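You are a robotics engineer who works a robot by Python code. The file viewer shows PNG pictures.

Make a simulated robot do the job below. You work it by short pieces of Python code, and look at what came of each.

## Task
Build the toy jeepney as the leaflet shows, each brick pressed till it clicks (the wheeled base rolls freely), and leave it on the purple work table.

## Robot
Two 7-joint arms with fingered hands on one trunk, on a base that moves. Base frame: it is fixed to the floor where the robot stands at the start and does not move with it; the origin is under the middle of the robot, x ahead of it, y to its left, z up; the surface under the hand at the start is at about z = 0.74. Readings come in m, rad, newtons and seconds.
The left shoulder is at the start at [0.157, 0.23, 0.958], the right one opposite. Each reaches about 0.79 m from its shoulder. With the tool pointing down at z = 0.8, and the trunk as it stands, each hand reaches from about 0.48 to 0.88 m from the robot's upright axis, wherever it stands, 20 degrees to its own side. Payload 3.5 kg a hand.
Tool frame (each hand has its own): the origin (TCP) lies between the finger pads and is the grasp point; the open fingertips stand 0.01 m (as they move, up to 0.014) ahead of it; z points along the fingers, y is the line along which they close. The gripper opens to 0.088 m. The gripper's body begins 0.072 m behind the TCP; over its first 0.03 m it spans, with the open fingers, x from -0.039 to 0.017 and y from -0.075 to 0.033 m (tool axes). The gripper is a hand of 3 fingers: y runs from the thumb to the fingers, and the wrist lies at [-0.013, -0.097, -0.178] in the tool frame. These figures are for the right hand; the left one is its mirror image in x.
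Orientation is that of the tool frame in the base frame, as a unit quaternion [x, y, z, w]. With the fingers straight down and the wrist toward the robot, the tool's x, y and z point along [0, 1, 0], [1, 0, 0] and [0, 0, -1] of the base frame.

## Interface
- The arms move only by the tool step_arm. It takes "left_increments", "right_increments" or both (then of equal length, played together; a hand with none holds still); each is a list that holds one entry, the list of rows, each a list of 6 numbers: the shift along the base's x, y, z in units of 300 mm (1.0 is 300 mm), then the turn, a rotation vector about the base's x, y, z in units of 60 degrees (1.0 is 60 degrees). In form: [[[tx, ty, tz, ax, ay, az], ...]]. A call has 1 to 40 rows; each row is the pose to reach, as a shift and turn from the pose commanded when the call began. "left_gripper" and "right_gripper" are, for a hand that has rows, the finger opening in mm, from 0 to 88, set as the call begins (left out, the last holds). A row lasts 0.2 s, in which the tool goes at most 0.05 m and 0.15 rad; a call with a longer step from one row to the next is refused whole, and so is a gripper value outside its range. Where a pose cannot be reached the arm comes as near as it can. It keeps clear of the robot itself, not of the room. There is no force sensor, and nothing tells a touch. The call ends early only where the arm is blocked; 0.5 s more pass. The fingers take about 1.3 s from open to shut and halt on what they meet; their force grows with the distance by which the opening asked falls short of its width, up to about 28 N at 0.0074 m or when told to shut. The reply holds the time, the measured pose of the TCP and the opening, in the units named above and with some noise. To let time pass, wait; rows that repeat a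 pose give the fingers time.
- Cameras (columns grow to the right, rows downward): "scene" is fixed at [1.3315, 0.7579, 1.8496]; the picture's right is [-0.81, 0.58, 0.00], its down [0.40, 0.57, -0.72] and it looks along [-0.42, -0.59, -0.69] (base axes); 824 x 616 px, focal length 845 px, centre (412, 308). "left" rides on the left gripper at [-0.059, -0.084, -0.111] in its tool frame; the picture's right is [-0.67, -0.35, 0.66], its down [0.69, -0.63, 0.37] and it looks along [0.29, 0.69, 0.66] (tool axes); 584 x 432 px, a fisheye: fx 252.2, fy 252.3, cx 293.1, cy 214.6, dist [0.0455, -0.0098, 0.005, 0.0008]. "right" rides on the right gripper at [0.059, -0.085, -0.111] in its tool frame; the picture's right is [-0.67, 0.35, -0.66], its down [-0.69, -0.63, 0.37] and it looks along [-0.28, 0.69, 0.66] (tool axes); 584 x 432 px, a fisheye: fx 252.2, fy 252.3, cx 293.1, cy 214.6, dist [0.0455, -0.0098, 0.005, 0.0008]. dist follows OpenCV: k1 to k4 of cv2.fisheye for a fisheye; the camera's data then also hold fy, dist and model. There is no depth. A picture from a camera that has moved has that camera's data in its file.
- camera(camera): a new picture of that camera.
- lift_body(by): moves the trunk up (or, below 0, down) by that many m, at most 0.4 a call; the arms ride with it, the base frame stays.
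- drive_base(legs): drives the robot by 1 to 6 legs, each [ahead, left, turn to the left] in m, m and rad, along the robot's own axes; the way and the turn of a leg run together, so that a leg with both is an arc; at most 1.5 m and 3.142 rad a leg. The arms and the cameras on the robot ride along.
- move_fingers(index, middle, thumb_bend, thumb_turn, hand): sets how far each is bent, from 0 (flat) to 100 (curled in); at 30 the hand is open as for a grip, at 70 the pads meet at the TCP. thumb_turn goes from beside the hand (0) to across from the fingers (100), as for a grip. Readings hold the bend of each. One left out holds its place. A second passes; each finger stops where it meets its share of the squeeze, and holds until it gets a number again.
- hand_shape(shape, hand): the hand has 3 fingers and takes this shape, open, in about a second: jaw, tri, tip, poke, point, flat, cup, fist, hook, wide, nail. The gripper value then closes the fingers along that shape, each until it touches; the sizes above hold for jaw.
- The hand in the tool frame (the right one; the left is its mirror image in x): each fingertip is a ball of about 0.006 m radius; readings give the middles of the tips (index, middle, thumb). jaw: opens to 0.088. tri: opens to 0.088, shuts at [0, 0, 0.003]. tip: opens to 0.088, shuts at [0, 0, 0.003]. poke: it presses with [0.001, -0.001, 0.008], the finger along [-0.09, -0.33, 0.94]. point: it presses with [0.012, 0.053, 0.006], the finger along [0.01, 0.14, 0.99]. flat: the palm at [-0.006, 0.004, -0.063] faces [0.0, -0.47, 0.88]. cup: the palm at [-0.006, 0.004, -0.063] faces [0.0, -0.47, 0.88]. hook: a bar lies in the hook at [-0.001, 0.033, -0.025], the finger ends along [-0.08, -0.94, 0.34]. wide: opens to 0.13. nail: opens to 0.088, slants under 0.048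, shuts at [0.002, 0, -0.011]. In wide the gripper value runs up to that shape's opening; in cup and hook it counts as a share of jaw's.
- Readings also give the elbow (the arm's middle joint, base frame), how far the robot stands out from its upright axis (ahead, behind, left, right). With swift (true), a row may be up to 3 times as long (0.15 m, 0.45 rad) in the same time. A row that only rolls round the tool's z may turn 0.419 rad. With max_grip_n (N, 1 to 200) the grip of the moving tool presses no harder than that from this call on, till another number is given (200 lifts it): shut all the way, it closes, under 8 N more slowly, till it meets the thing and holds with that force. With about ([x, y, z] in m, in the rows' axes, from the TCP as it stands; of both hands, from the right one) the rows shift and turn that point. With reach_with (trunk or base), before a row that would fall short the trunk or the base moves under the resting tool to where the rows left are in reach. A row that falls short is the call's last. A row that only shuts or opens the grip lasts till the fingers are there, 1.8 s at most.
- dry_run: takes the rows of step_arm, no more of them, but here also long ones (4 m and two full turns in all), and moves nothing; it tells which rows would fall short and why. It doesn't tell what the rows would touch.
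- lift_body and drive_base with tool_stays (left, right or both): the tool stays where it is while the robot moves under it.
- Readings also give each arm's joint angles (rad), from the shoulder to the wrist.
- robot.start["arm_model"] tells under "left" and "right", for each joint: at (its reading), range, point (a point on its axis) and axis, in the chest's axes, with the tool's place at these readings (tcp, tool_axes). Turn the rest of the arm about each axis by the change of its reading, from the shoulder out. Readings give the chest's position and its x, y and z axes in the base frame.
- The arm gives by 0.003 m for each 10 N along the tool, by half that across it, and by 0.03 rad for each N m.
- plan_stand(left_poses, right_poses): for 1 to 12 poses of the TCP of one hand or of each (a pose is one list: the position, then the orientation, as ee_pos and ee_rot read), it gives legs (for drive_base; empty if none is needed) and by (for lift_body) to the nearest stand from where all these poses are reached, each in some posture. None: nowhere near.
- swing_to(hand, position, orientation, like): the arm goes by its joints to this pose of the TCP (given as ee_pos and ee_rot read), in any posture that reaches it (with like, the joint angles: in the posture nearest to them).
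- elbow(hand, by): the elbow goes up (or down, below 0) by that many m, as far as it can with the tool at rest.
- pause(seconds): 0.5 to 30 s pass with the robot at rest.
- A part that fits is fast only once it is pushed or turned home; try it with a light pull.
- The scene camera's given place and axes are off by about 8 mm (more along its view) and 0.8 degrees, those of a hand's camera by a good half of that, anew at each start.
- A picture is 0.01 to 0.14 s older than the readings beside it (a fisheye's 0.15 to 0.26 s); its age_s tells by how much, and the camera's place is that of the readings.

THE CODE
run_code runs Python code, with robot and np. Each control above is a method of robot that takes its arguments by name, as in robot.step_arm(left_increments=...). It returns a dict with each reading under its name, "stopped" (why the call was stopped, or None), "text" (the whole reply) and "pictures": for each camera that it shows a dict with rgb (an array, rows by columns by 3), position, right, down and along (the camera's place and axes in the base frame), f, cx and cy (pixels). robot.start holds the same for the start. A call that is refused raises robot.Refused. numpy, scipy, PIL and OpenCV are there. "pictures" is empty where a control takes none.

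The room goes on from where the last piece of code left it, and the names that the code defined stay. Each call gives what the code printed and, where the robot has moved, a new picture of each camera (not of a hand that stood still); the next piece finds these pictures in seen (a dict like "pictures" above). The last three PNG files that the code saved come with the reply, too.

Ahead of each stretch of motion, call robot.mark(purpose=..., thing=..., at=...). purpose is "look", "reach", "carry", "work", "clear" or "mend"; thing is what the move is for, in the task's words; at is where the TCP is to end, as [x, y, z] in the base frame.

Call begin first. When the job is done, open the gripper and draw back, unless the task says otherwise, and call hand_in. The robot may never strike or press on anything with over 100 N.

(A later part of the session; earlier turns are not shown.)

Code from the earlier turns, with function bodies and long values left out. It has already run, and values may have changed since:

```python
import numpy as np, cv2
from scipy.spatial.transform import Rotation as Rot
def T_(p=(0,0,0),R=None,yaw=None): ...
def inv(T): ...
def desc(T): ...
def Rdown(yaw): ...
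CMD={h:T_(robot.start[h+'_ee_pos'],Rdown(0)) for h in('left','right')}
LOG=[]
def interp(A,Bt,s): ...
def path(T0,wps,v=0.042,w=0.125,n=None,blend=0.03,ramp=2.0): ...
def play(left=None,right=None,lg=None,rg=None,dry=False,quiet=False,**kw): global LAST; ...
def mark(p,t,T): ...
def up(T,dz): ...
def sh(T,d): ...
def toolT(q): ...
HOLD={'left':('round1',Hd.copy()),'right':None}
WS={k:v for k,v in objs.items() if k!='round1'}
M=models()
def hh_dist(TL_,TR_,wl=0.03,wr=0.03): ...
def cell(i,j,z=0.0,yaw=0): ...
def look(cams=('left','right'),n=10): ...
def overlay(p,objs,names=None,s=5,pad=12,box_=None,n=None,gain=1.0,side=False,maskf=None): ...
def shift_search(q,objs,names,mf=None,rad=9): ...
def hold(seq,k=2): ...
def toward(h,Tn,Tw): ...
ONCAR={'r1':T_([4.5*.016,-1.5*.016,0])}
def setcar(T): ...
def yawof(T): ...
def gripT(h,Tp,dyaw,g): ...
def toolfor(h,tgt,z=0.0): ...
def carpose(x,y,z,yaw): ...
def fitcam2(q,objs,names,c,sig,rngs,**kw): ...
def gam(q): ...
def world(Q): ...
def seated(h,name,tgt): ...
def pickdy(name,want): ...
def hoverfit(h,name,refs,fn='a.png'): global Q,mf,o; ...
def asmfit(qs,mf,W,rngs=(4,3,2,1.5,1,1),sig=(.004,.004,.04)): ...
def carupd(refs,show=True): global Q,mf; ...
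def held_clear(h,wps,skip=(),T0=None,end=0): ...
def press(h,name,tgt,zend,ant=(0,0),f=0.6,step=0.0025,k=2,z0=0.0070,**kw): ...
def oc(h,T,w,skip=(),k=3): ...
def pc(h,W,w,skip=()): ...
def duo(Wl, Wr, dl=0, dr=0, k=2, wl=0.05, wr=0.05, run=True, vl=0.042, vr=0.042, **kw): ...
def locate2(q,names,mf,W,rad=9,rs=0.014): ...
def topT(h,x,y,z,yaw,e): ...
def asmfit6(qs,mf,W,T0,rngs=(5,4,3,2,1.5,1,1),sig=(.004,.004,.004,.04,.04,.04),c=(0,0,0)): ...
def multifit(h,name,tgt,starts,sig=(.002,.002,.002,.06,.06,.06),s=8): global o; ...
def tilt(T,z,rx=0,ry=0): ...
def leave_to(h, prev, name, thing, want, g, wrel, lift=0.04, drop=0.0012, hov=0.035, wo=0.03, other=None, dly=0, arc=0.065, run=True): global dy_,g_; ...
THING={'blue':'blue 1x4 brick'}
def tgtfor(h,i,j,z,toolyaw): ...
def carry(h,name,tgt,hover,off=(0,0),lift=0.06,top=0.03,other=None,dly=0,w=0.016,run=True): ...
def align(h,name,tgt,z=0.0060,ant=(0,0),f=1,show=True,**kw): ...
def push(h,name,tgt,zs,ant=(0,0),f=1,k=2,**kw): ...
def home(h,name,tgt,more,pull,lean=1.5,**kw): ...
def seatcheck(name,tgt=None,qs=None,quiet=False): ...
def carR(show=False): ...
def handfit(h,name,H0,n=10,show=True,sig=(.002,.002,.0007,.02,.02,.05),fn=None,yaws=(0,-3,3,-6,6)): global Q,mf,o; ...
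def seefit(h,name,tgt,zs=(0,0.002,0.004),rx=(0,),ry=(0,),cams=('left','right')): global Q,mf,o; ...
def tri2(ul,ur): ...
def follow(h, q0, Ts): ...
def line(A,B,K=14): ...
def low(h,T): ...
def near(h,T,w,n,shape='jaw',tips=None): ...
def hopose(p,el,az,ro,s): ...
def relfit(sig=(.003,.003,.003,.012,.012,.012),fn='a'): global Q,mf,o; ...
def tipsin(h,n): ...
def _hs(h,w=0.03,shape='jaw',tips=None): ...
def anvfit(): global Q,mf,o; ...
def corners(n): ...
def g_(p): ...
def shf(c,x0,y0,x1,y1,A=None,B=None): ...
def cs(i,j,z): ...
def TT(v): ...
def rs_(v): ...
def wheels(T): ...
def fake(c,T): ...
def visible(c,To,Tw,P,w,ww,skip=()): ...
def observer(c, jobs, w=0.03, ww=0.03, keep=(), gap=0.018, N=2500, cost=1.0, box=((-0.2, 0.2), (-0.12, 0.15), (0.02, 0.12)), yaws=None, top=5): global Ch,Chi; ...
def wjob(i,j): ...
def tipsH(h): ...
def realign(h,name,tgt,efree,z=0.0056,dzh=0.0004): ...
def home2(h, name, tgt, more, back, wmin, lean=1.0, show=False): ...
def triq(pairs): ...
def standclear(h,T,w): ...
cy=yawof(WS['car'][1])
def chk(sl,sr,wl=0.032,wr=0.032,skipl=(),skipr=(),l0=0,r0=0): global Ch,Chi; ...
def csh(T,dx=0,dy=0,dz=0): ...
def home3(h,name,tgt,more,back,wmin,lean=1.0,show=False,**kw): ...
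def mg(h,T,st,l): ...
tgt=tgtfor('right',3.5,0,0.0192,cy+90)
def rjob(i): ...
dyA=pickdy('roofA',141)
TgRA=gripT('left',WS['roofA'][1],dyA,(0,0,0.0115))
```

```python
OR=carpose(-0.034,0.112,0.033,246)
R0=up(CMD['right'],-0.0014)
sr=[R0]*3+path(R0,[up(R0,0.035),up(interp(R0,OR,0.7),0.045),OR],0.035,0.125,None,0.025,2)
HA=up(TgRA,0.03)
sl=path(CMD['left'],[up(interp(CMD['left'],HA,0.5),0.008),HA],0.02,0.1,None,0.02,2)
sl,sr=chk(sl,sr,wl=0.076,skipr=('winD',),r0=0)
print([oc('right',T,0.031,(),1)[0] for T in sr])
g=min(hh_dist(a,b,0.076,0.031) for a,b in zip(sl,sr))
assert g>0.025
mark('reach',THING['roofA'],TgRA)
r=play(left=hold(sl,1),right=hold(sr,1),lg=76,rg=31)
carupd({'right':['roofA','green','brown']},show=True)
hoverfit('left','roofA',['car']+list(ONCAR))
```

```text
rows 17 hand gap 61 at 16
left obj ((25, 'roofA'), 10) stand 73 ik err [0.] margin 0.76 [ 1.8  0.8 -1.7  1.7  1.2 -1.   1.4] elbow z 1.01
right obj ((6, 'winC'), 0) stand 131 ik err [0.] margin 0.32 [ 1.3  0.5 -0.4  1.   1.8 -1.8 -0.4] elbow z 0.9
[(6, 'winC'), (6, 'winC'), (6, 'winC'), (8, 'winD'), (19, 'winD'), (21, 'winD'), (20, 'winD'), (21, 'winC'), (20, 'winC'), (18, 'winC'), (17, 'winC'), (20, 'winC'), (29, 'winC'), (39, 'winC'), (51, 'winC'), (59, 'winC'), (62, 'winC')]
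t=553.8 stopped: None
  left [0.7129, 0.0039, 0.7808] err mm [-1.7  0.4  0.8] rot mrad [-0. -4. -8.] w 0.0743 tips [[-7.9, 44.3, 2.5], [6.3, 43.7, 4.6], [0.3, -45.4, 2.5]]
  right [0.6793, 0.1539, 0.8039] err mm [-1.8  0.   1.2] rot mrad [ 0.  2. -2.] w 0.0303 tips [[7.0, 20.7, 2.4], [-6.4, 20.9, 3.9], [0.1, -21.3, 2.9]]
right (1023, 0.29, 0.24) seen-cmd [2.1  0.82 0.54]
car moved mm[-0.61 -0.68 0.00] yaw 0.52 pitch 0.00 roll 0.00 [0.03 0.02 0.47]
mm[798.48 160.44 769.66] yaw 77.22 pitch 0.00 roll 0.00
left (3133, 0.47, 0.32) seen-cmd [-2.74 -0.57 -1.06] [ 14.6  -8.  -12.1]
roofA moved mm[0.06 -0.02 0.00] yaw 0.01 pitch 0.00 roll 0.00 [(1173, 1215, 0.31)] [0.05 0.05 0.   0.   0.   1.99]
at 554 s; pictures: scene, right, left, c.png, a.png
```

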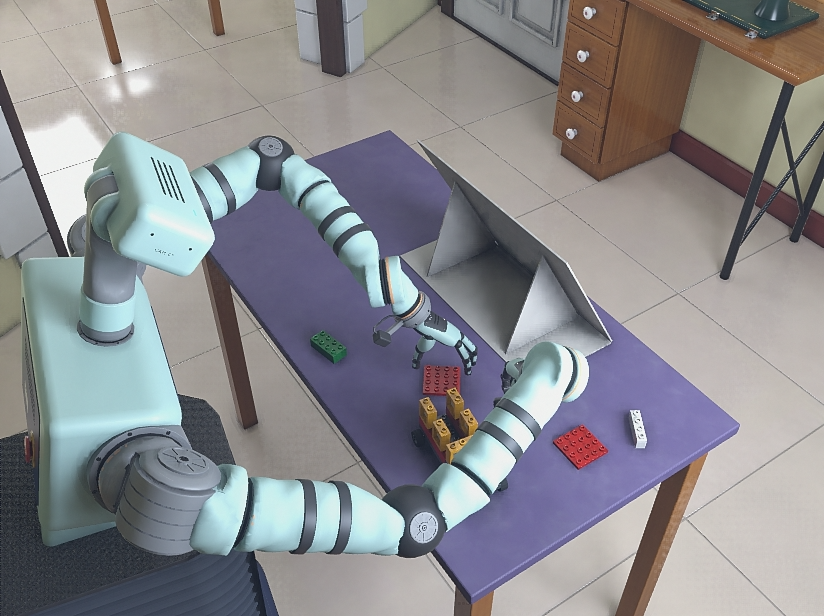

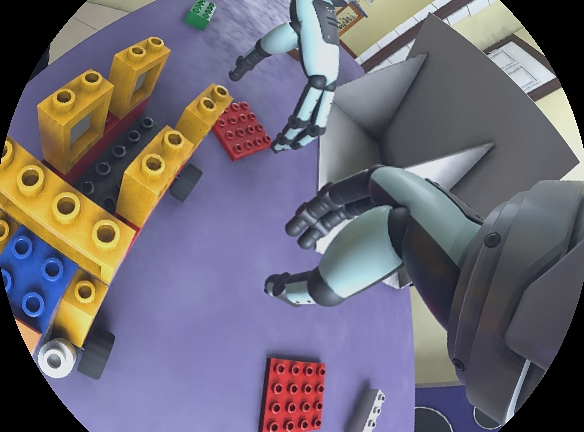

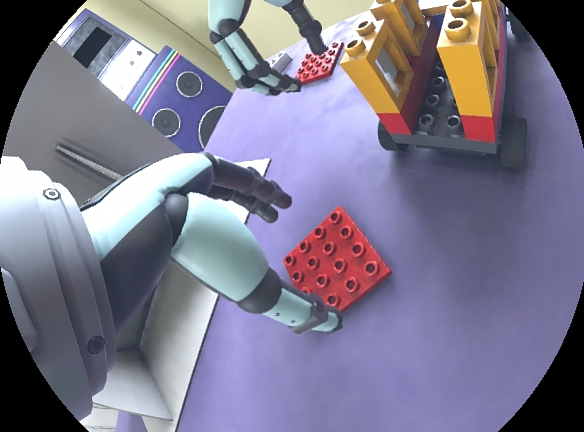

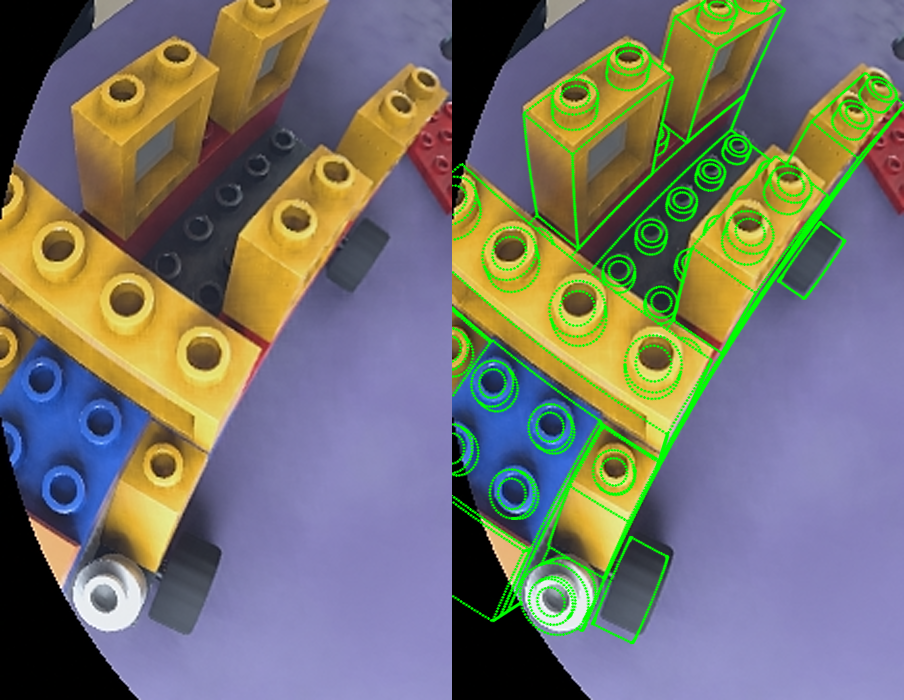

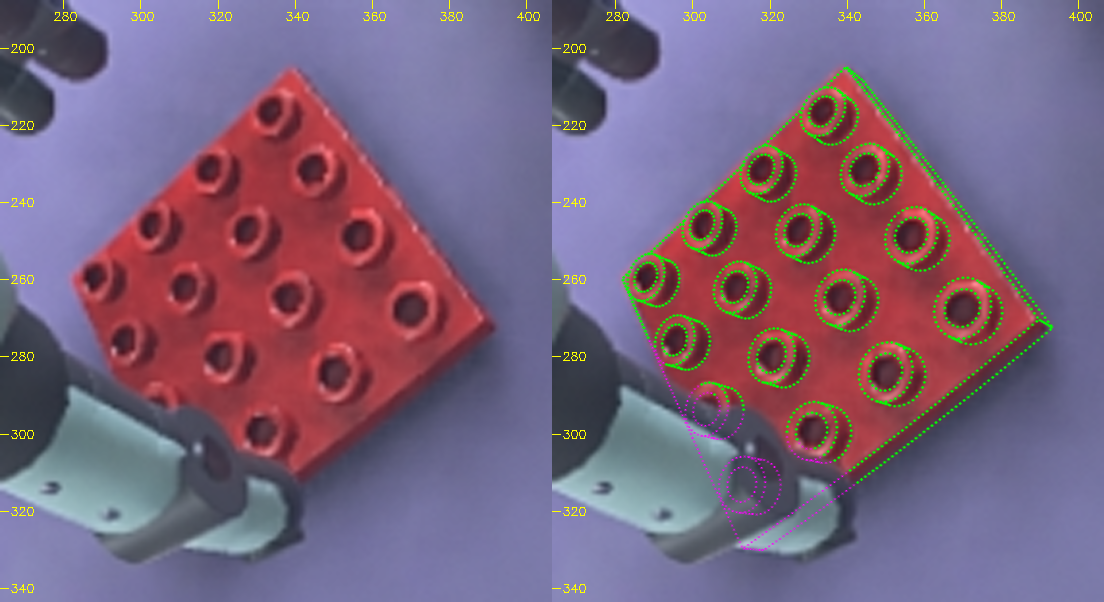

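```python
carupd({'left':['roofA','roofB']},show=True)
hoverfit('left','roofA',['car']+list(ONCAR))
Q2,mf2=look(('right',),10); q=gam(Q2['right']); q=locate2(q,['car']+list(ONCAR),mf2,world(Q2)); print(q['fit'],((toolT(q)[:3,3]-CMD['right'][:3,3])*1000).round(2))
print(tipsin('left','roofA'))
```

```text
left (1717, 0.36, 0.42) seen-cmd [-2.41 -0.73 -0.54]
car moved mm[0.24 -0.81 0.00] yaw -0.11 pitch 0.00 roll 0.00 [0.06 0.06 1.08]
mm[799.32 160.49 769.66] yaw 77.11 pitch 0.00 roll 0.00
left (3226, 0.42, 0.37) seen-cmd [-2.63 -0.11 -0.62] [ -1.3 -10.7 -10.2]
roofA moved mm[0.02 -0.06 0.00] yaw -0.05 pitch 0.00 roll 0.00 [(1192, 1223, 0.29)] [0.05 0.05 0.   0.   0.   1.95]
(4757, 0.36, 0.49) [2.16 4.91 0.01]
[[ -7.1 -44.8  38. ]
 [  7.1 -44.3  35.8]
 [  2.   44.8  38.8]]
at 554 s; pictures: c.png, a.png
```

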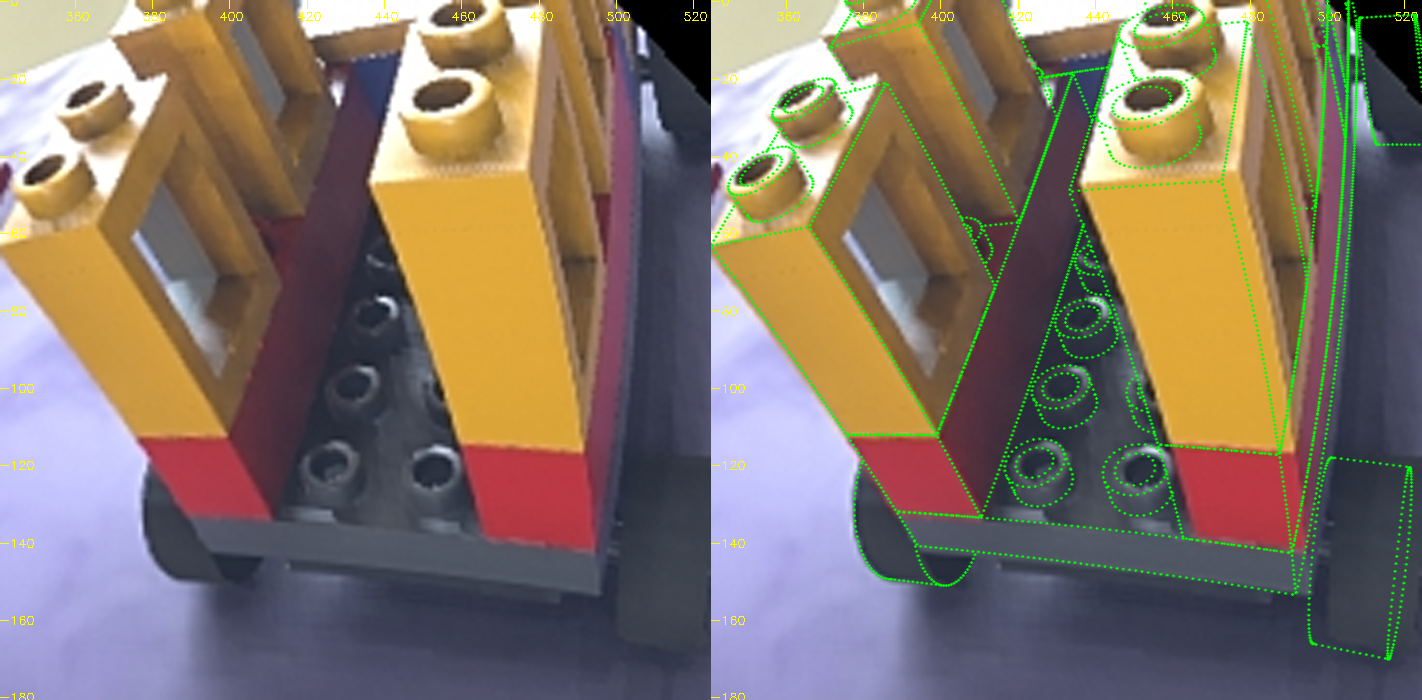

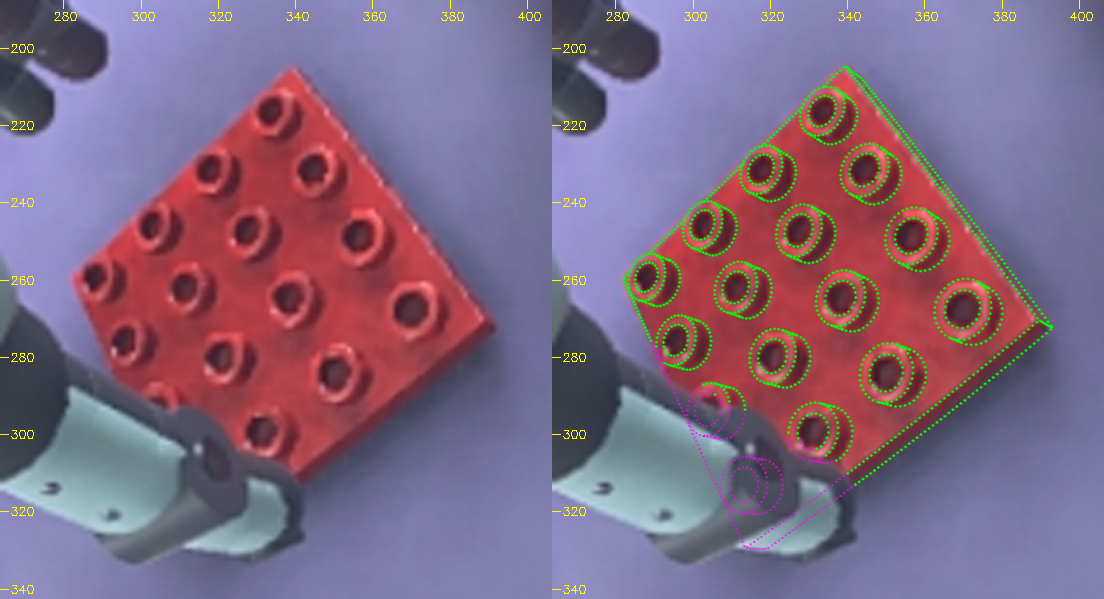

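```python
Q,mf=look(('left',),10); Q={c:gam(q) for c,q in Q.items()}
Q['left']=locate2(Q['left'],['roofA','roofB'],mf,world(Q),rs=0.006); print(Q['left']['fit'],((toolT(Q['left'])[:3,3]-CMD['left'][:3,3])*1000).round(2),(Rot.from_matrix(toolT(Q['left'])[:3,:3]@CMD['left'][:3,:3].T).as_rotvec()*1000).round(1))
T0=WS['car'][1].copy(); best=None
for dyaw in(-1,0,1,2):
  for dx in(-0.002,0,0.002):
    setcar(T0@T_([-0.08,0,0])@T_([dx,0,0],yaw=dyaw)@T_([0.08,0,0])); T,b=asmfit([Q['left']],mf,world(Q)); setcar(T); sc=shift_search(Q['left'],world(Q),['car']+list(ONCAR),mf,0)[3]
    print(dyaw,dx,desc(T),round(sc,3))
    if best is None or sc>best[0]: best=(sc,T)
setcar(best[1]); overlay(Q['left'],world(Q),['car']+list(ONCAR),s=4,box_=[335,0,535,180],n='c.png',maskf=mf,side=True)
```

```text
(1759, 0.33, 0.38) [-2.31 -0.23 -0.33] [  1.4  -5.9 -10.6]
-1 -0.002 mm[799.50 159.87 769.66] yaw 77.80 pitch 0.00 roll 0.00 0.389
-1 0 mm[799.40 159.80 769.66] yaw 78.30 pitch 0.00 roll 0.00 0.407
-1 0.002 mm[799.44 159.91 769.66] yaw 78.30 pitch 0.00 roll 0.00 0.408
0 -0.002 mm[799.48 159.96 769.66] yaw 77.76 pitch 0.00 roll 0.00 0.384
0 0 mm[799.40 159.82 769.66] yaw 78.22 pitch 0.00 roll 0.00 0.41
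0 0.002 mm[799.40 159.90 769.66] yaw 78.32 pitch 0.00 roll 0.00 0.409
1 -0.002 mm[798.89 160.40 769.66] yaw 78.14 pitch 0.00 roll 0.00 0.371
1 0 mm[798.92 160.08 769.66] yaw 78.51 pitch 0.00 roll 0.00 0.404
1 0.002 mm[798.50 160.23 769.66] yaw 78.89 pitch 0.00 roll 0.00 0.399
2 -0.002 mm[796.10 161.03 769.66] yaw 80.29 pitch 0.00 roll 0.00 0.29
2 0 mm[796.77 160.90 769.66] yaw 80.10 pitch 0.00 roll 0.00 0.322
2 0.002 mm[796.89 161.00 769.66] yaw 79.99 pitch 0.00 roll 0.00 0.323
at 554 s; pictures: c.png
```

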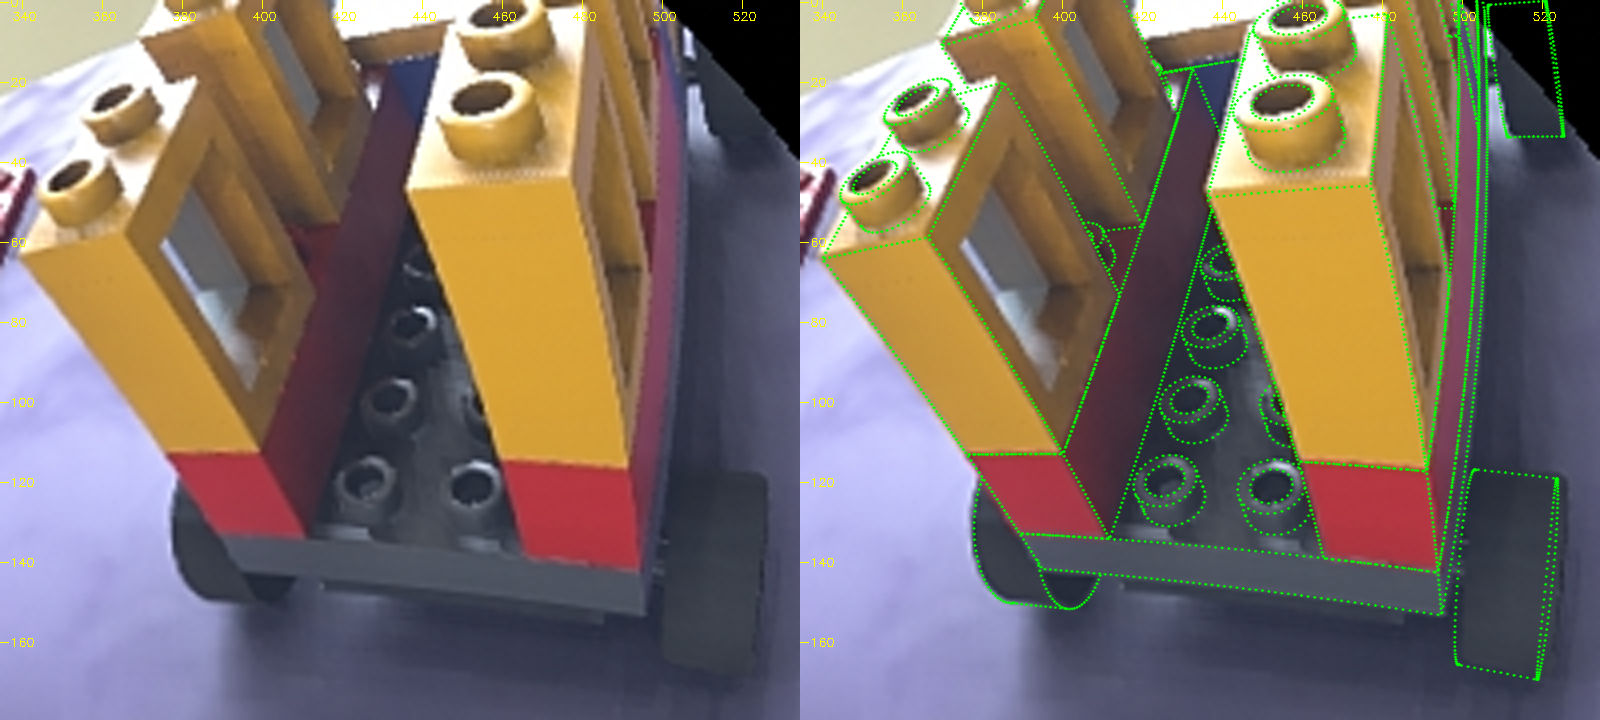

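```python
cy=yawof(WS['car'][1])
hoverfit('left','roofA',['car']+list(ONCAR))
TgRA=gripT('left',WS['roofA'][1],dyA,(0,0,0.0110)); Tc=toward('left',toolT(Q['left']),TgRA); print(desc(inv(TgRA)@Tc))
sl=path(CMD['left'],[up(Tc,0.015),up(Tc,0.003)],0.016,0.1,None,0.005,1)+[up(Tc,0.001),Tc,Tc]
r=play(left=sl)
hoverfit('left','roofA',['car']+list(ONCAR)); print(desc(inv(TgRA)@toolT(Q['left'])),tipsin('left','roofA'))
```

```text
left (3444, 0.34, 0.44) seen-cmd [-2.36  0.08 -0.53] [-4.6 -3.7 -9.9]
roofA moved mm[-0.07 -0.03 0.00] yaw -0.04 pitch 0.00 roll 0.00 [(1182, 1223, 0.28)] [0.05 0.05 0.   0.   0.   1.95]
mm[-1.44 -1.87 -0.53] yaw -0.57 pitch -0.07 roll -0.33
t=555.0 stopped: None
  left [0.7154, 0.0055, 0.7498] err mm [-1.5  2.  -0.3] rot mrad [-0. -4. -9.] w 0.0743 tips [[-7.9, 44.3, 2.5], [6.3, 43.7, 4.6], [0.3, -45.4, 2.5]]
left (2645, 0.33, 0.39) seen-cmd [-2.91  0.87 -0.43] [ -6.5  -2.3 -10.6]
roofA moved mm[-0.07 -0.05 0.00] yaw 0.04 pitch 0.00 roll 0.00 [(1094, 1161, 0.38)] [0.05 0.06 0.   0.   0.   2.08]
mm[-0.26 0.93 -0.11] yaw 0.04 pitch 0.13 roll 0.01 [[ -8.5 -43.9   8.6]
 [  5.7 -43.3   6.5]
 [ -0.2  45.8   8.6]]
at 555 s; pictures: scene, left, a.png
```

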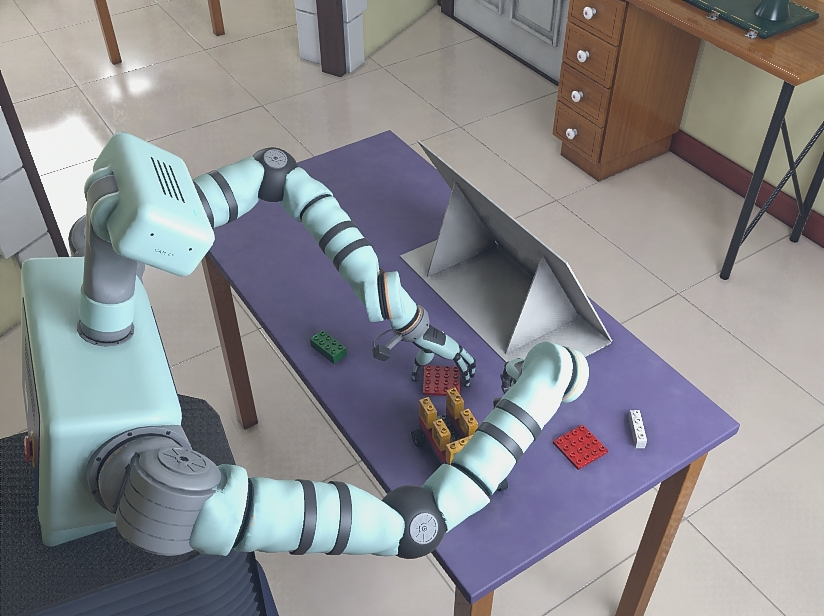

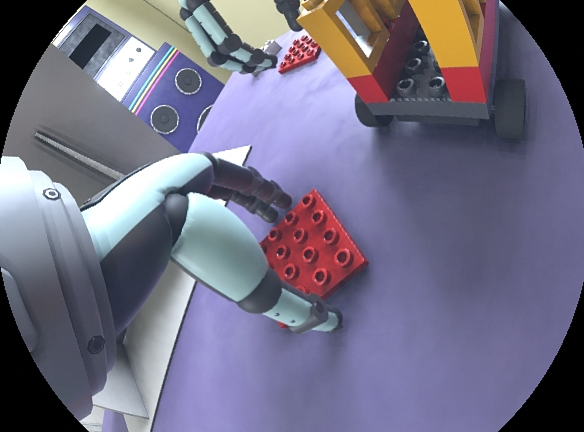

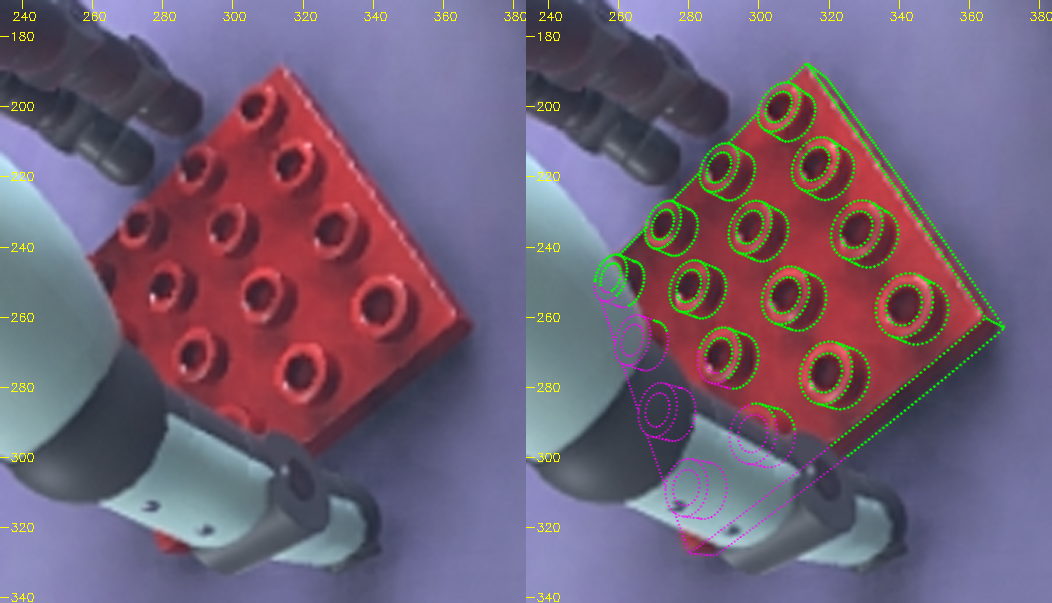

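```python
C=CMD['left']; T2=up(C@T_([0.0002,-0.0007,0]),-0.0025)
r=play(left=[interp(C,T2,0.6),T2,T2])
hoverfit('left','roofA',['car']+list(ONCAR)); print(desc(inv(TgRA)@toolT(Q['left'])),tipsin('left','roofA'))
```

```text
t=555.7 stopped: None
  left [0.7159, 0.0046, 0.7491] err mm [-1.4  1.7  1.6] rot mrad [ 2.  2. -9.] w 0.074 tips [[-7.9, 44.3, 2.5], [7.2, 44.2, 3.6], [0.3, -45.4, 2.5]]
left (2632, 0.35, 0.4) seen-cmd [-2.42  1.49  1.05] [ -4.4   1.9 -10.6]
roofA moved mm[-0.07 -0.08 0.00] yaw -0.10 pitch 0.00 roll 0.00 [(1094, 1148, 0.4)] [0.05 0.06 0.   0.   0.   2.13]
mm[-0.86 0.25 0.92] yaw 0.04 pitch 0.20 roll -0.26 [[ -9.  -43.1   7.7]
 [  6.1 -43.    6.7]
 [ -0.8  46.6   7.4]]
at 556 s; pictures: scene, a.png
```

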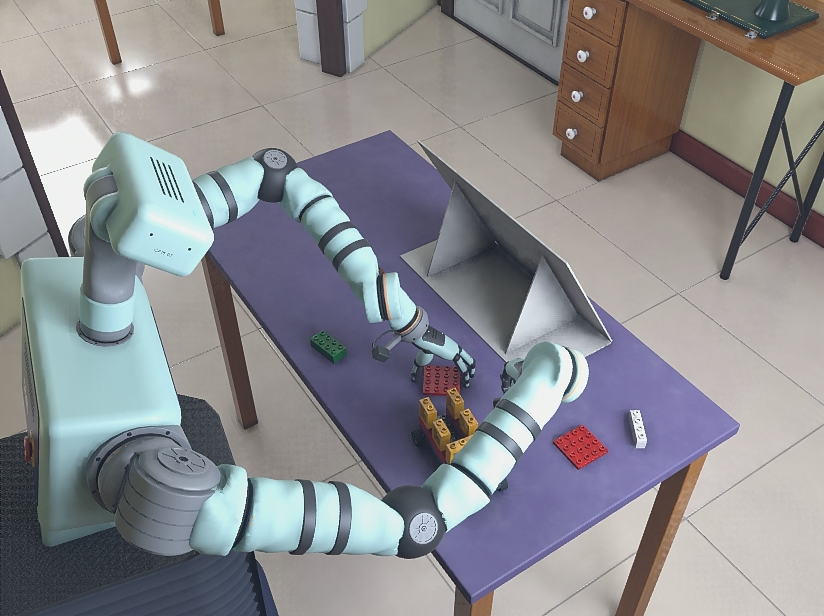

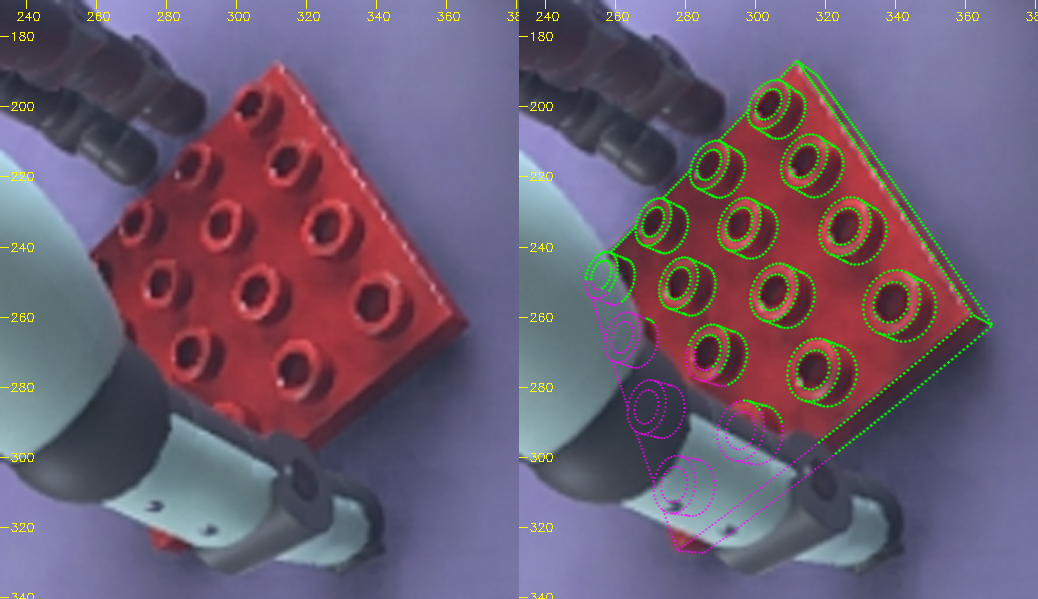

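```python
T2=up(CMD['left'],0.0009)
r=play(left=[T2]*5,lg=56,max_grip_n=5)
H0=inv(toolT(Q['left']))@WS['roofA'][1]
handfit('left','roofA',H0,sig=(.002,.002,.001,.02,.02,.03),yaws=(0,-2,2)); print(tipsH('left'))
```

```text
t=557.1 stopped: None
  left [0.7161, 0.0048, 0.7504] err mm [-1.2  1.9  2. ] rot mrad [ 1. -1. -9.] w 0.059 tips [[-6.5, 35.0, 3.2], [6.9, 35.6, 3.2], [-0.3, -36.8, 1.5]]
left roofA in hand mm[1.23 0.21 10.45] yaw 0.30 pitch 0.68 roll -179.85 0.4 [(1067, 1133, 0.34)] [0.12 0.2  0.22 3.62 4.25 2.2 ]
[[ -7.5 -34.8   7.4]
 [  5.9 -35.3   7.3]
 [ -1.6  37.    8.9]]
at 557 s; pictures: scene, left, c.png
```

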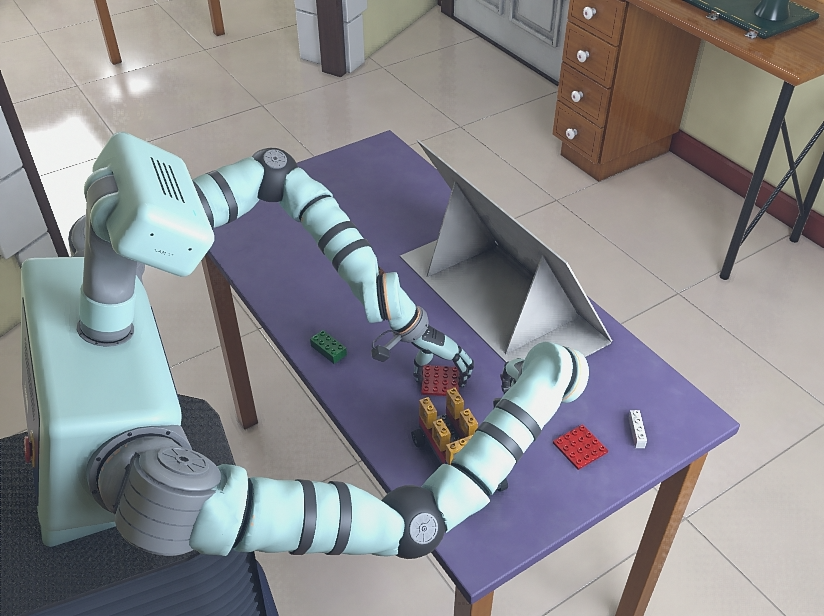

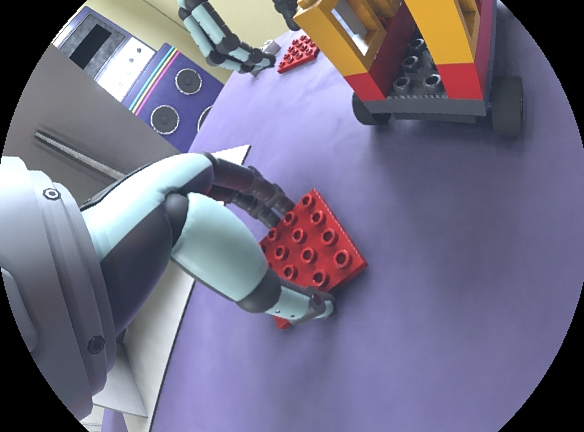

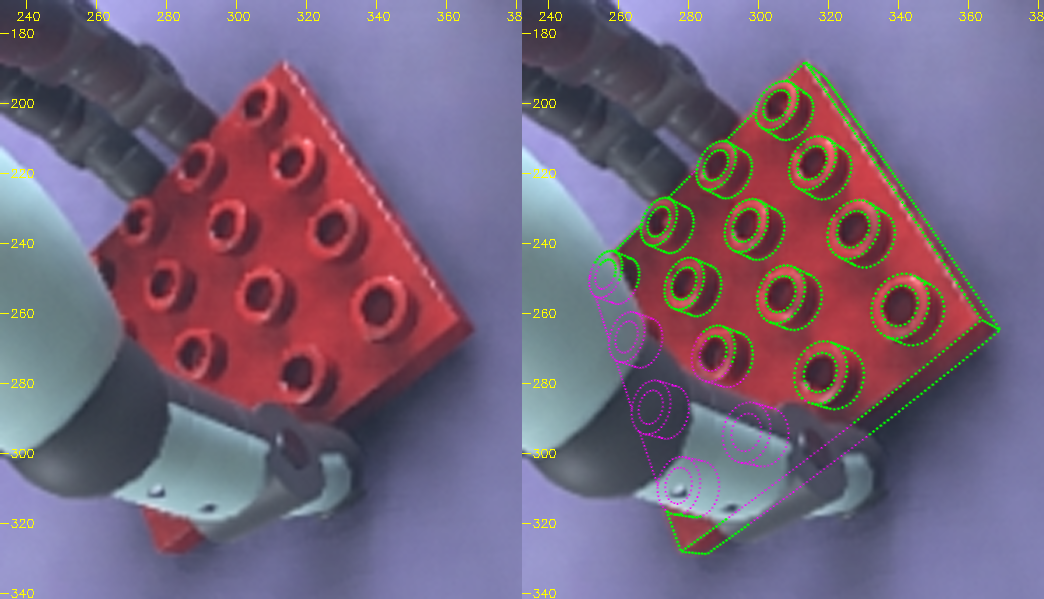

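```python
tgt=tgtfor('left',1.5,1.5,0.0576,cy+90)
mark('carry',THING['roofA'],toolfor('left',tgt))
C=CMD['left']; r=play(left=[up(C,0.003),up(C,0.009),up(C,0.017),up(C,0.022)])
handfit('left','roofA',HOLD['left'][1],sig=(.002,.002,.002,.04,.04,.03),yaws=(0,)); print(tipsH('left'))
TH=toolfor('left',tgt,0.009); TH=sh(TH,-np.array([-0.002,0.001,-0.001]))
W=[up(CMD['left'],0.05),csh(TH,-0.07,0.015,0.016),csh(TH,0,0,0.008),TH]
print(held_clear('left',W)); sl=path(CMD['left'],W,0.04,0.125,None,0.02,2); chk(sl,[CMD['right']],wl=0.064)
```

```text
t=558.4 stopped: None
  left [0.716, 0.0039, 0.7707] err mm [-1.3  1.   0.3] rot mrad [-0. -4. -9.] w 0.0547 tips [[-6.8, 34.2, 3.2], [7.1, 33.6, 3.0], [0.4, -34.5, 3.0]]
left roofA in hand mm[-2.60 1.74 11.45] yaw -0.70 pitch 3.94 roll -179.97 0.06 [(589, 1168, 0.39)] [0.16 0.39 0.41 9.05 8.86 3.93]
[[ -4.  -32.4   8.6]
 [  9.9 -32.    7.8]
 [  4.   36.2   8.2]]
[('winA', np.float64(5.4)), ('winB', np.float64(5.4)), ('winC', np.float64(5.4)), ('winD', np.float64(5.4))]
rows 9 hand gap 48 at 6
left obj ((8, 'winA'), 8) stand 95 ik err [0.] margin 0.69 [ 2.1  0.5 -1.6  1.7  1.6 -1.5  2.3] elbow z 1.05
right obj ((64, 'winC'), 0) stand 131 ik err [0.] margin 0.91 [ 1.3  0.5 -0.4  1.   1.8 -1.8 -0.4] elbow z 0.92
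at 558 s; pictures: scene, left, c.png
```

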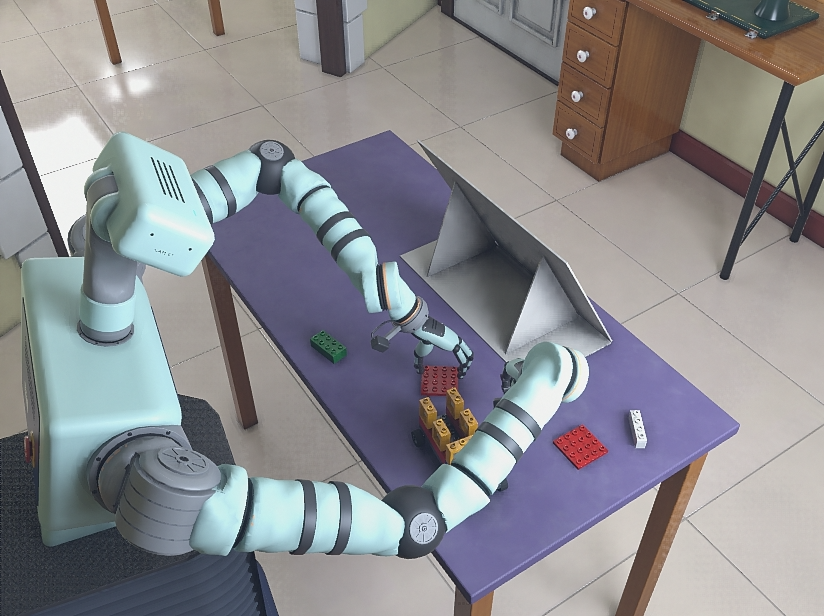

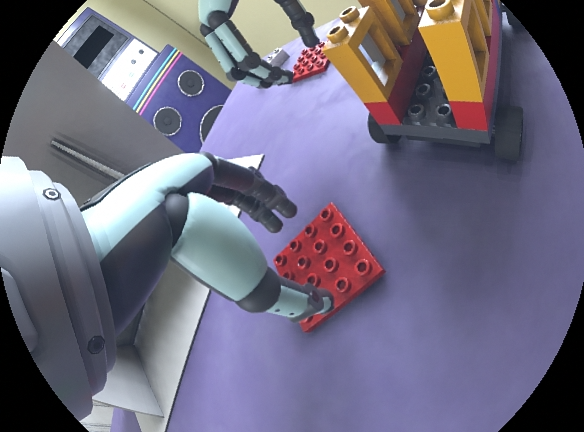

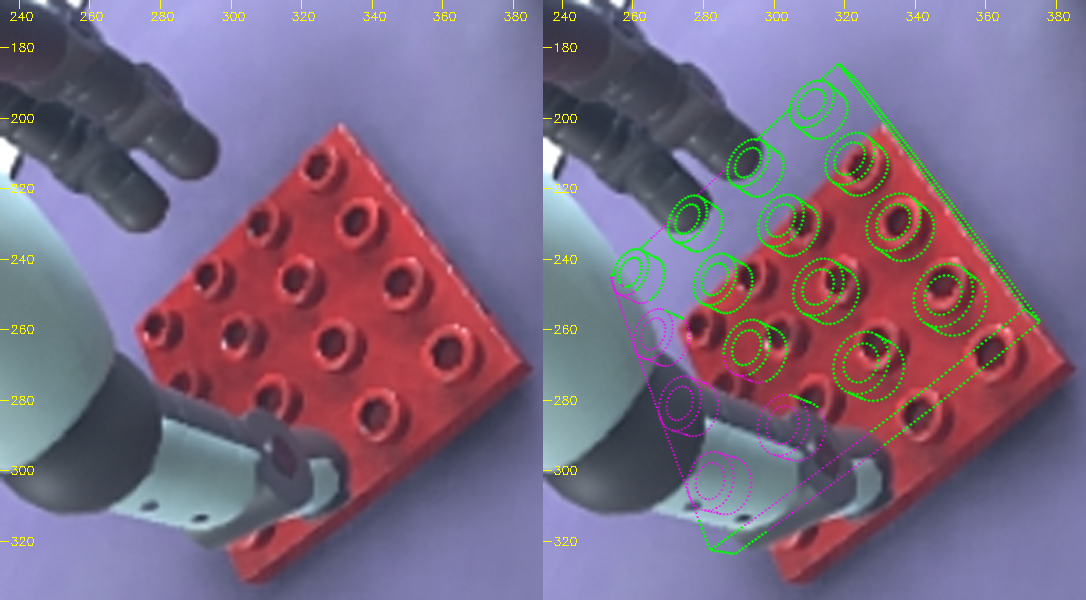

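```python
HOLD['left']=None
hoverfit('left','roofA',['car']+list(ONCAR))
def td(l,h): t=np.array(l[h+'_fingertips'])*1000; return (round(float((t[0,1]+t[1,1])/2-t[2,1]),1),t[:,2].round(1).tolist())
for h in('left','right'):
    prev=None
    for t,c,l in LOG:
        k=(l[h+'_shape'],round(l[h+'_grip_width']*1000,1),td(l,h))
        if 175<t<440 and (prev is None or abs(k[1]-prev[1])>1.2 or k[0]!=prev[0]): print(h,round(t,1),k,'z',round(l[h+'_ee_pos'][2]*1000-738.52,1),'cmd',round(c[h][2,3]*1000-738.52,1),l[h+'_bend']); prev=k
```

```text
left (2960, 0.48, 0.34) seen-cmd [-2.62  1.19 -0.53] [ -3.7   7.1 -17.3]
roofA moved mm[-0.13 0.64 0.00] yaw 0.53 pitch 0.00 roll 0.00 [(861, 1136, 0.49)] [0.06 0.09 0.   0.   0.   2.65]
left 175.8 ('tri', 61.4, (70.5, [3.9, 3.2, 3.3])) z 66.4 cmd 66.1 [42.0, 43.0, 44.0, 99.0]
left 181.8 ('tri', 63.0, (69.7, [5.1, 3.1, 3.4])) z 78.0 cmd 77.1 [42.0, 43.0, 44.0, 99.0]
left 183.6 ('tri', 59.0, (68.8, [4.1, 3.1, 3.2])) z 78.0 cmd 77.1 [45.0, 41.0, 45.0, 100.0]
left 185.5 ('tri', 57.8, (68.1, [3.3, 3.9, 3.2])) z 78.0 cmd 77.1 [46.0, 41.0, 46.0, 100.0]
left 202.9 ('tri', 56.1, (65.8, [4.3, 2.2, 2.7])) z 73.2 cmd 73.1 [47.0, 42.0, 47.0, 99.0]
left 204.1 ('tri', 57.6, (66.8, [4.0, 2.2, 2.9])) z 73.4 cmd 73.1 [46.0, 42.0, 46.0, 100.0]
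left 209.7 ('fingers', 57.6, (71.3, [4.4, 2.2, 2.9])) z 71.4 cmd 71.1 [39.0, 42.0, 46.0, 100.0]
left 223.6 ('fingers', 67.5, (76.5, [2.5, 2.2, 2.6])) z 49.8 cmd 47.2 [32.0, 42.0, 48.0, 100.0]
left 231.6 ('tri', 78.1, (89.6, [2.1, 3.5, 3.1])) z 52.0 cmd 52.2 [34.0, 35.0, 35.0, 98.0]
left 233.3 ('tri', 26.0, (34.9, [2.4, 3.8, 2.2])) z 18.7 cmd 19.1 [59.0, 60.0, 59.0, 100.0]
left 235.2 ('tri', 10.8, (22.3, [3.1, 3.2, 2.2])) z 18.8 cmd 19.1 [66.0, 66.0, 64.0, 100.0]
left 253.0 ('tri', 31.0, (43.1, [2.8, 2.7, 2.1])) z 53.4 cmd 52.5 [56.0, 57.0, 55.0, 100.0]
left 256.3 ('tri', 10.3, (22.4, [2.8, 3.4, 2.4])) z 19.4 cmd 17.7 [66.0, 67.0, 64.0, 100.0]
left 264.8 ('tri', 12.0, (22.4, [1.8, 1.9, 2.6])) z 49.9 cmd 43.3 [67.0, 68.0, 63.0, 100.0]
left 267.8 ('tri', 10.3, (22.4, [2.8, 2.9, 2.2])) z 50.2 cmd 50.3 [66.0, 67.0, 63.0, 100.0]
left 273.5 ('tri', 25.9, (39.1, [4.4, 3.5, 2.1])) z 41.7 cmd 41.5 [58.0, 59.0, 58.0, 100.0]
left 276.1 ('tip', 44.4, (41.5, [2.9, -40.0, 2.2])) z 12.0 cmd 8.8 [50.0, 93.0, 50.0, 100.0]
left 277.4 ('tip', 23.3, (21.1, [1.7, -45.9, 2.1])) z 14.1 cmd 8.8 [63.0, 98.0, 59.0, 100.0]
left 278.8 ('tip', 48.4, (44.9, [3.2, -39.3, 2.8])) z 23.3 cmd 22.6 [47.0, 93.0, 48.0, 100.0]
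left 280.9 ('nail', 42.1, (38.8, [-11.2, -39.3, -11.0])) z 15.1 cmd 15.0 [59.0, 93.0, 38.0, 100.0]
left 283.2 ('nail', 33.1, (31.4, [-11.0, -39.3, -11.6])) z -3.7 cmd -5.0 [68.0, 93.0, 42.0, 100.0]
left 284.2 ('nail', 26.4, (29.2, [-10.6, -46.3, -10.6])) z -2.5 cmd -4.2 [70.0, 98.0, 50.0, 100.0]
left 290.2 ('nail', 12.9, (18.1, [-9.9, -47.7, -11.5])) z 60.5 cmd 61.1 [73.0, 99.0, 50.0, 100.0]
left 292.5 ('nail', 42.2, (41.4, [-9.9, -38.6, -10.8])) z 77.9 cmd 77.0 [58.0, 93.0, 38.0, 100.0]
left 299.1 ('tip', 46.1, (40.9, [3.7, -39.9, 3.6])) z 195.3 cmd 193.7 [48.0, 93.0, 49.0, 100.0]
left 308.7 ('tip', 24.5, (28.1, [4.1, -45.7, 1.8])) z 207.8 cmd 208.4 [58.0, 98.0, 58.0, 100.0]
left 321.1 ('tip', 46.9, (43.1, [2.8, -39.7, 2.8])) z 56.3 cmd 56.2 [49.0, 93.0, 48.0, 100.0]
left 322.5 ('tip', 42.4, (39.6, [4.0, -39.7, 2.8])) z 85.0 cmd 85.6 [50.0, 93.0, 51.0, 100.0]
left 326.0 ('tip', 6.4, (6.5, [3.3, -40.5, 1.6])) z 70.2 cmd 60.6 [68.0, 94.0, 74.0, 100.0]
left 327.1 ('tip', 5.2, (16.0, [3.7, -39.5, 3.1])) z 80.8 cmd 80.6 [65.0, 93.0, 67.0, 100.0]
left 331.5 ('tip', 42.8, (42.0, [4.4, -39.1, 3.2])) z 30.6 cmd 31.5 [49.0, 93.0, 51.0, 100.0]
left 333.4 ('tip', 44.4, (41.5, [4.4, -39.1, 1.7])) z 13.0 cmd 8.2 [49.0, 93.0, 50.0, 100.0]
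left 335.5 ('tip', 23.3, (29.8, [3.6, -43.7, 3.5])) z 13.1 cmd 10.8 [60.0, 96.0, 56.0, 100.0]
left 337.4 ('tip', 45.5, (42.4, [3.6, -40.5, 2.3])) z 15.8 cmd 15.3 [49.0, 93.0, 49.0, 100.0]
left 342.0 ('nail', 40.4, (37.1, [-11.0, -40.5, -11.3])) z -3.9 cmd -6.2 [61.0, 93.0, 39.0, 100.0]
left 342.7 ('nail', 32.1, (31.7, [-10.9, -40.5, -11.4])) z -3.7 cmd -5.4 [69.0, 93.0, 43.0, 100.0]
left 346.2 ('nail', 28.0, (27.9, [-11.5, -44.3, -12.1])) z 19.9 cmd 15.5 [69.0, 97.0, 50.0, 100.0]
left 347.3 ('nail', 38.0, (35.5, [-9.9, -42.8, -11.3])) z 18.2 cmd 17.0 [61.0, 95.0, 41.0, 100.0]
left 348.4 ('nail', 28.7, (31.4, [-11.4, -42.8, -11.9])) z 18.2 cmd 17.0 [70.0, 96.0, 48.0, 100.0]
left 349.7 ('nail', 26.0, (28.8, [-10.1, -45.4, -10.3])) z 37.9 cmd 37.0 [69.0, 98.0, 50.0, 100.0]
left 357.3 ('nail', 41.6, (39.7, [-11.1, -41.0, -11.7])) z 70.9 cmd 69.7 [58.0, 94.0, 38.0, 100.0]
left 360.4 ('nail', 9.6, (14.7, [-11.3, -38.7, -12.5])) z 60.0 cmd 54.4 [74.0, 93.0, 50.0, 100.0]
left 374.3 ('tri', 80.9, (98.5, [1.4, 2.8, 1.7])) z 84.4 cmd 83.1 [31.0, 30.0, 34.0, 98.0]
right 175.8 ('tri', 12.1, (22.8, [2.6, 2.4, 1.9])) z 50.4 cmd 49.8 [65.0, 66.0, 64.0, 100.0]
right 181.8 ('tri', 30.1, (43.1, [2.8, 2.6, 1.9])) z 52.3 cmd 52.2 [56.0, 56.0, 56.0, 100.0]
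right 183.6 ('tri', 62.3, (76.6, [4.2, 3.8, 1.7])) z 17.2 cmd 17.0 [41.0, 41.0, 43.0, 99.0]
right 185.5 ('tri', 41.9, (56.3, [3.7, 3.5, 1.7])) z 17.3 cmd 17.0 [50.0, 51.0, 52.0, 100.0]
right 199.4 ('tri', 57.5, (71.8, [2.7, 3.1, 1.5])) z 71.6 cmd 71.1 [44.0, 44.0, 44.0, 100.0]
right 200.7 ('tri', 28.9, (41.4, [2.5, 2.5, 3.0])) z 72.8 cmd 72.1 [58.0, 58.0, 54.0, 100.0]
right 202.9 ('tri', 0.0, (6.8, [3.3, 3.6, 2.6])) z 63.1 cmd 55.1 [71.0, 71.0, 70.0, 100.0]
right 211.6 ('tri', 63.2, (73.4, [4.3, 2.2, 2.8])) z 71.2 cmd 70.7 [42.0, 42.0, 42.0, 99.0]
right 214.8 ('tri', 40.0, (56.4, [3.3, 2.5, 2.4])) z 50.1 cmd 49.3 [51.0, 51.0, 52.0, 100.0]
right 218.4 ('tri', 60.4, (73.4, [3.3, 4.2, 2.0])) z 49.3 cmd 49.0 [43.0, 42.0, 43.0, 99.0]
right 299.1 ('tri', 55.0, (68.0, [3.4, 3.7, 3.4])) z 42.5 cmd 41.8 [45.0, 45.0, 45.0, 99.0]
right 302.2 ('tri', 41.9, (55.3, [2.4, 3.1, 3.2])) z 10.4 cmd 11.4 [51.0, 51.0, 52.0, 100.0]
right 311.1 ('tri', 61.5, (72.7, [2.9, 4.2, 2.7])) z 217.3 cmd 216.8 [43.0, 43.0, 42.0, 99.0]
right 364.6 ('tri', 30.9, (45.2, [2.1, 2.7, 3.2])) z 67.5 cmd 67.4 [55.0, 55.0, 56.0, 100.0]
right 376.1 ('tri', 11.5, (22.9, [3.2, 2.6, 1.8])) z 38.4 cmd 38.4 [65.0, 66.0, 64.0, 100.0]
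right 418.3 ('tri', 9.8, (23.1, [2.6, 3.0, 1.4])) z 96.9 cmd 96.9 [66.0, 66.0, 65.0, 100.0]
right 432.9 ('tri', 7.4, (15.6, [2.8, 1.7, 1.9])) z 88.9 cmd 89.0 [70.0, 70.0, 67.0, 100.0]
at 558 s; pictures: a.png
```

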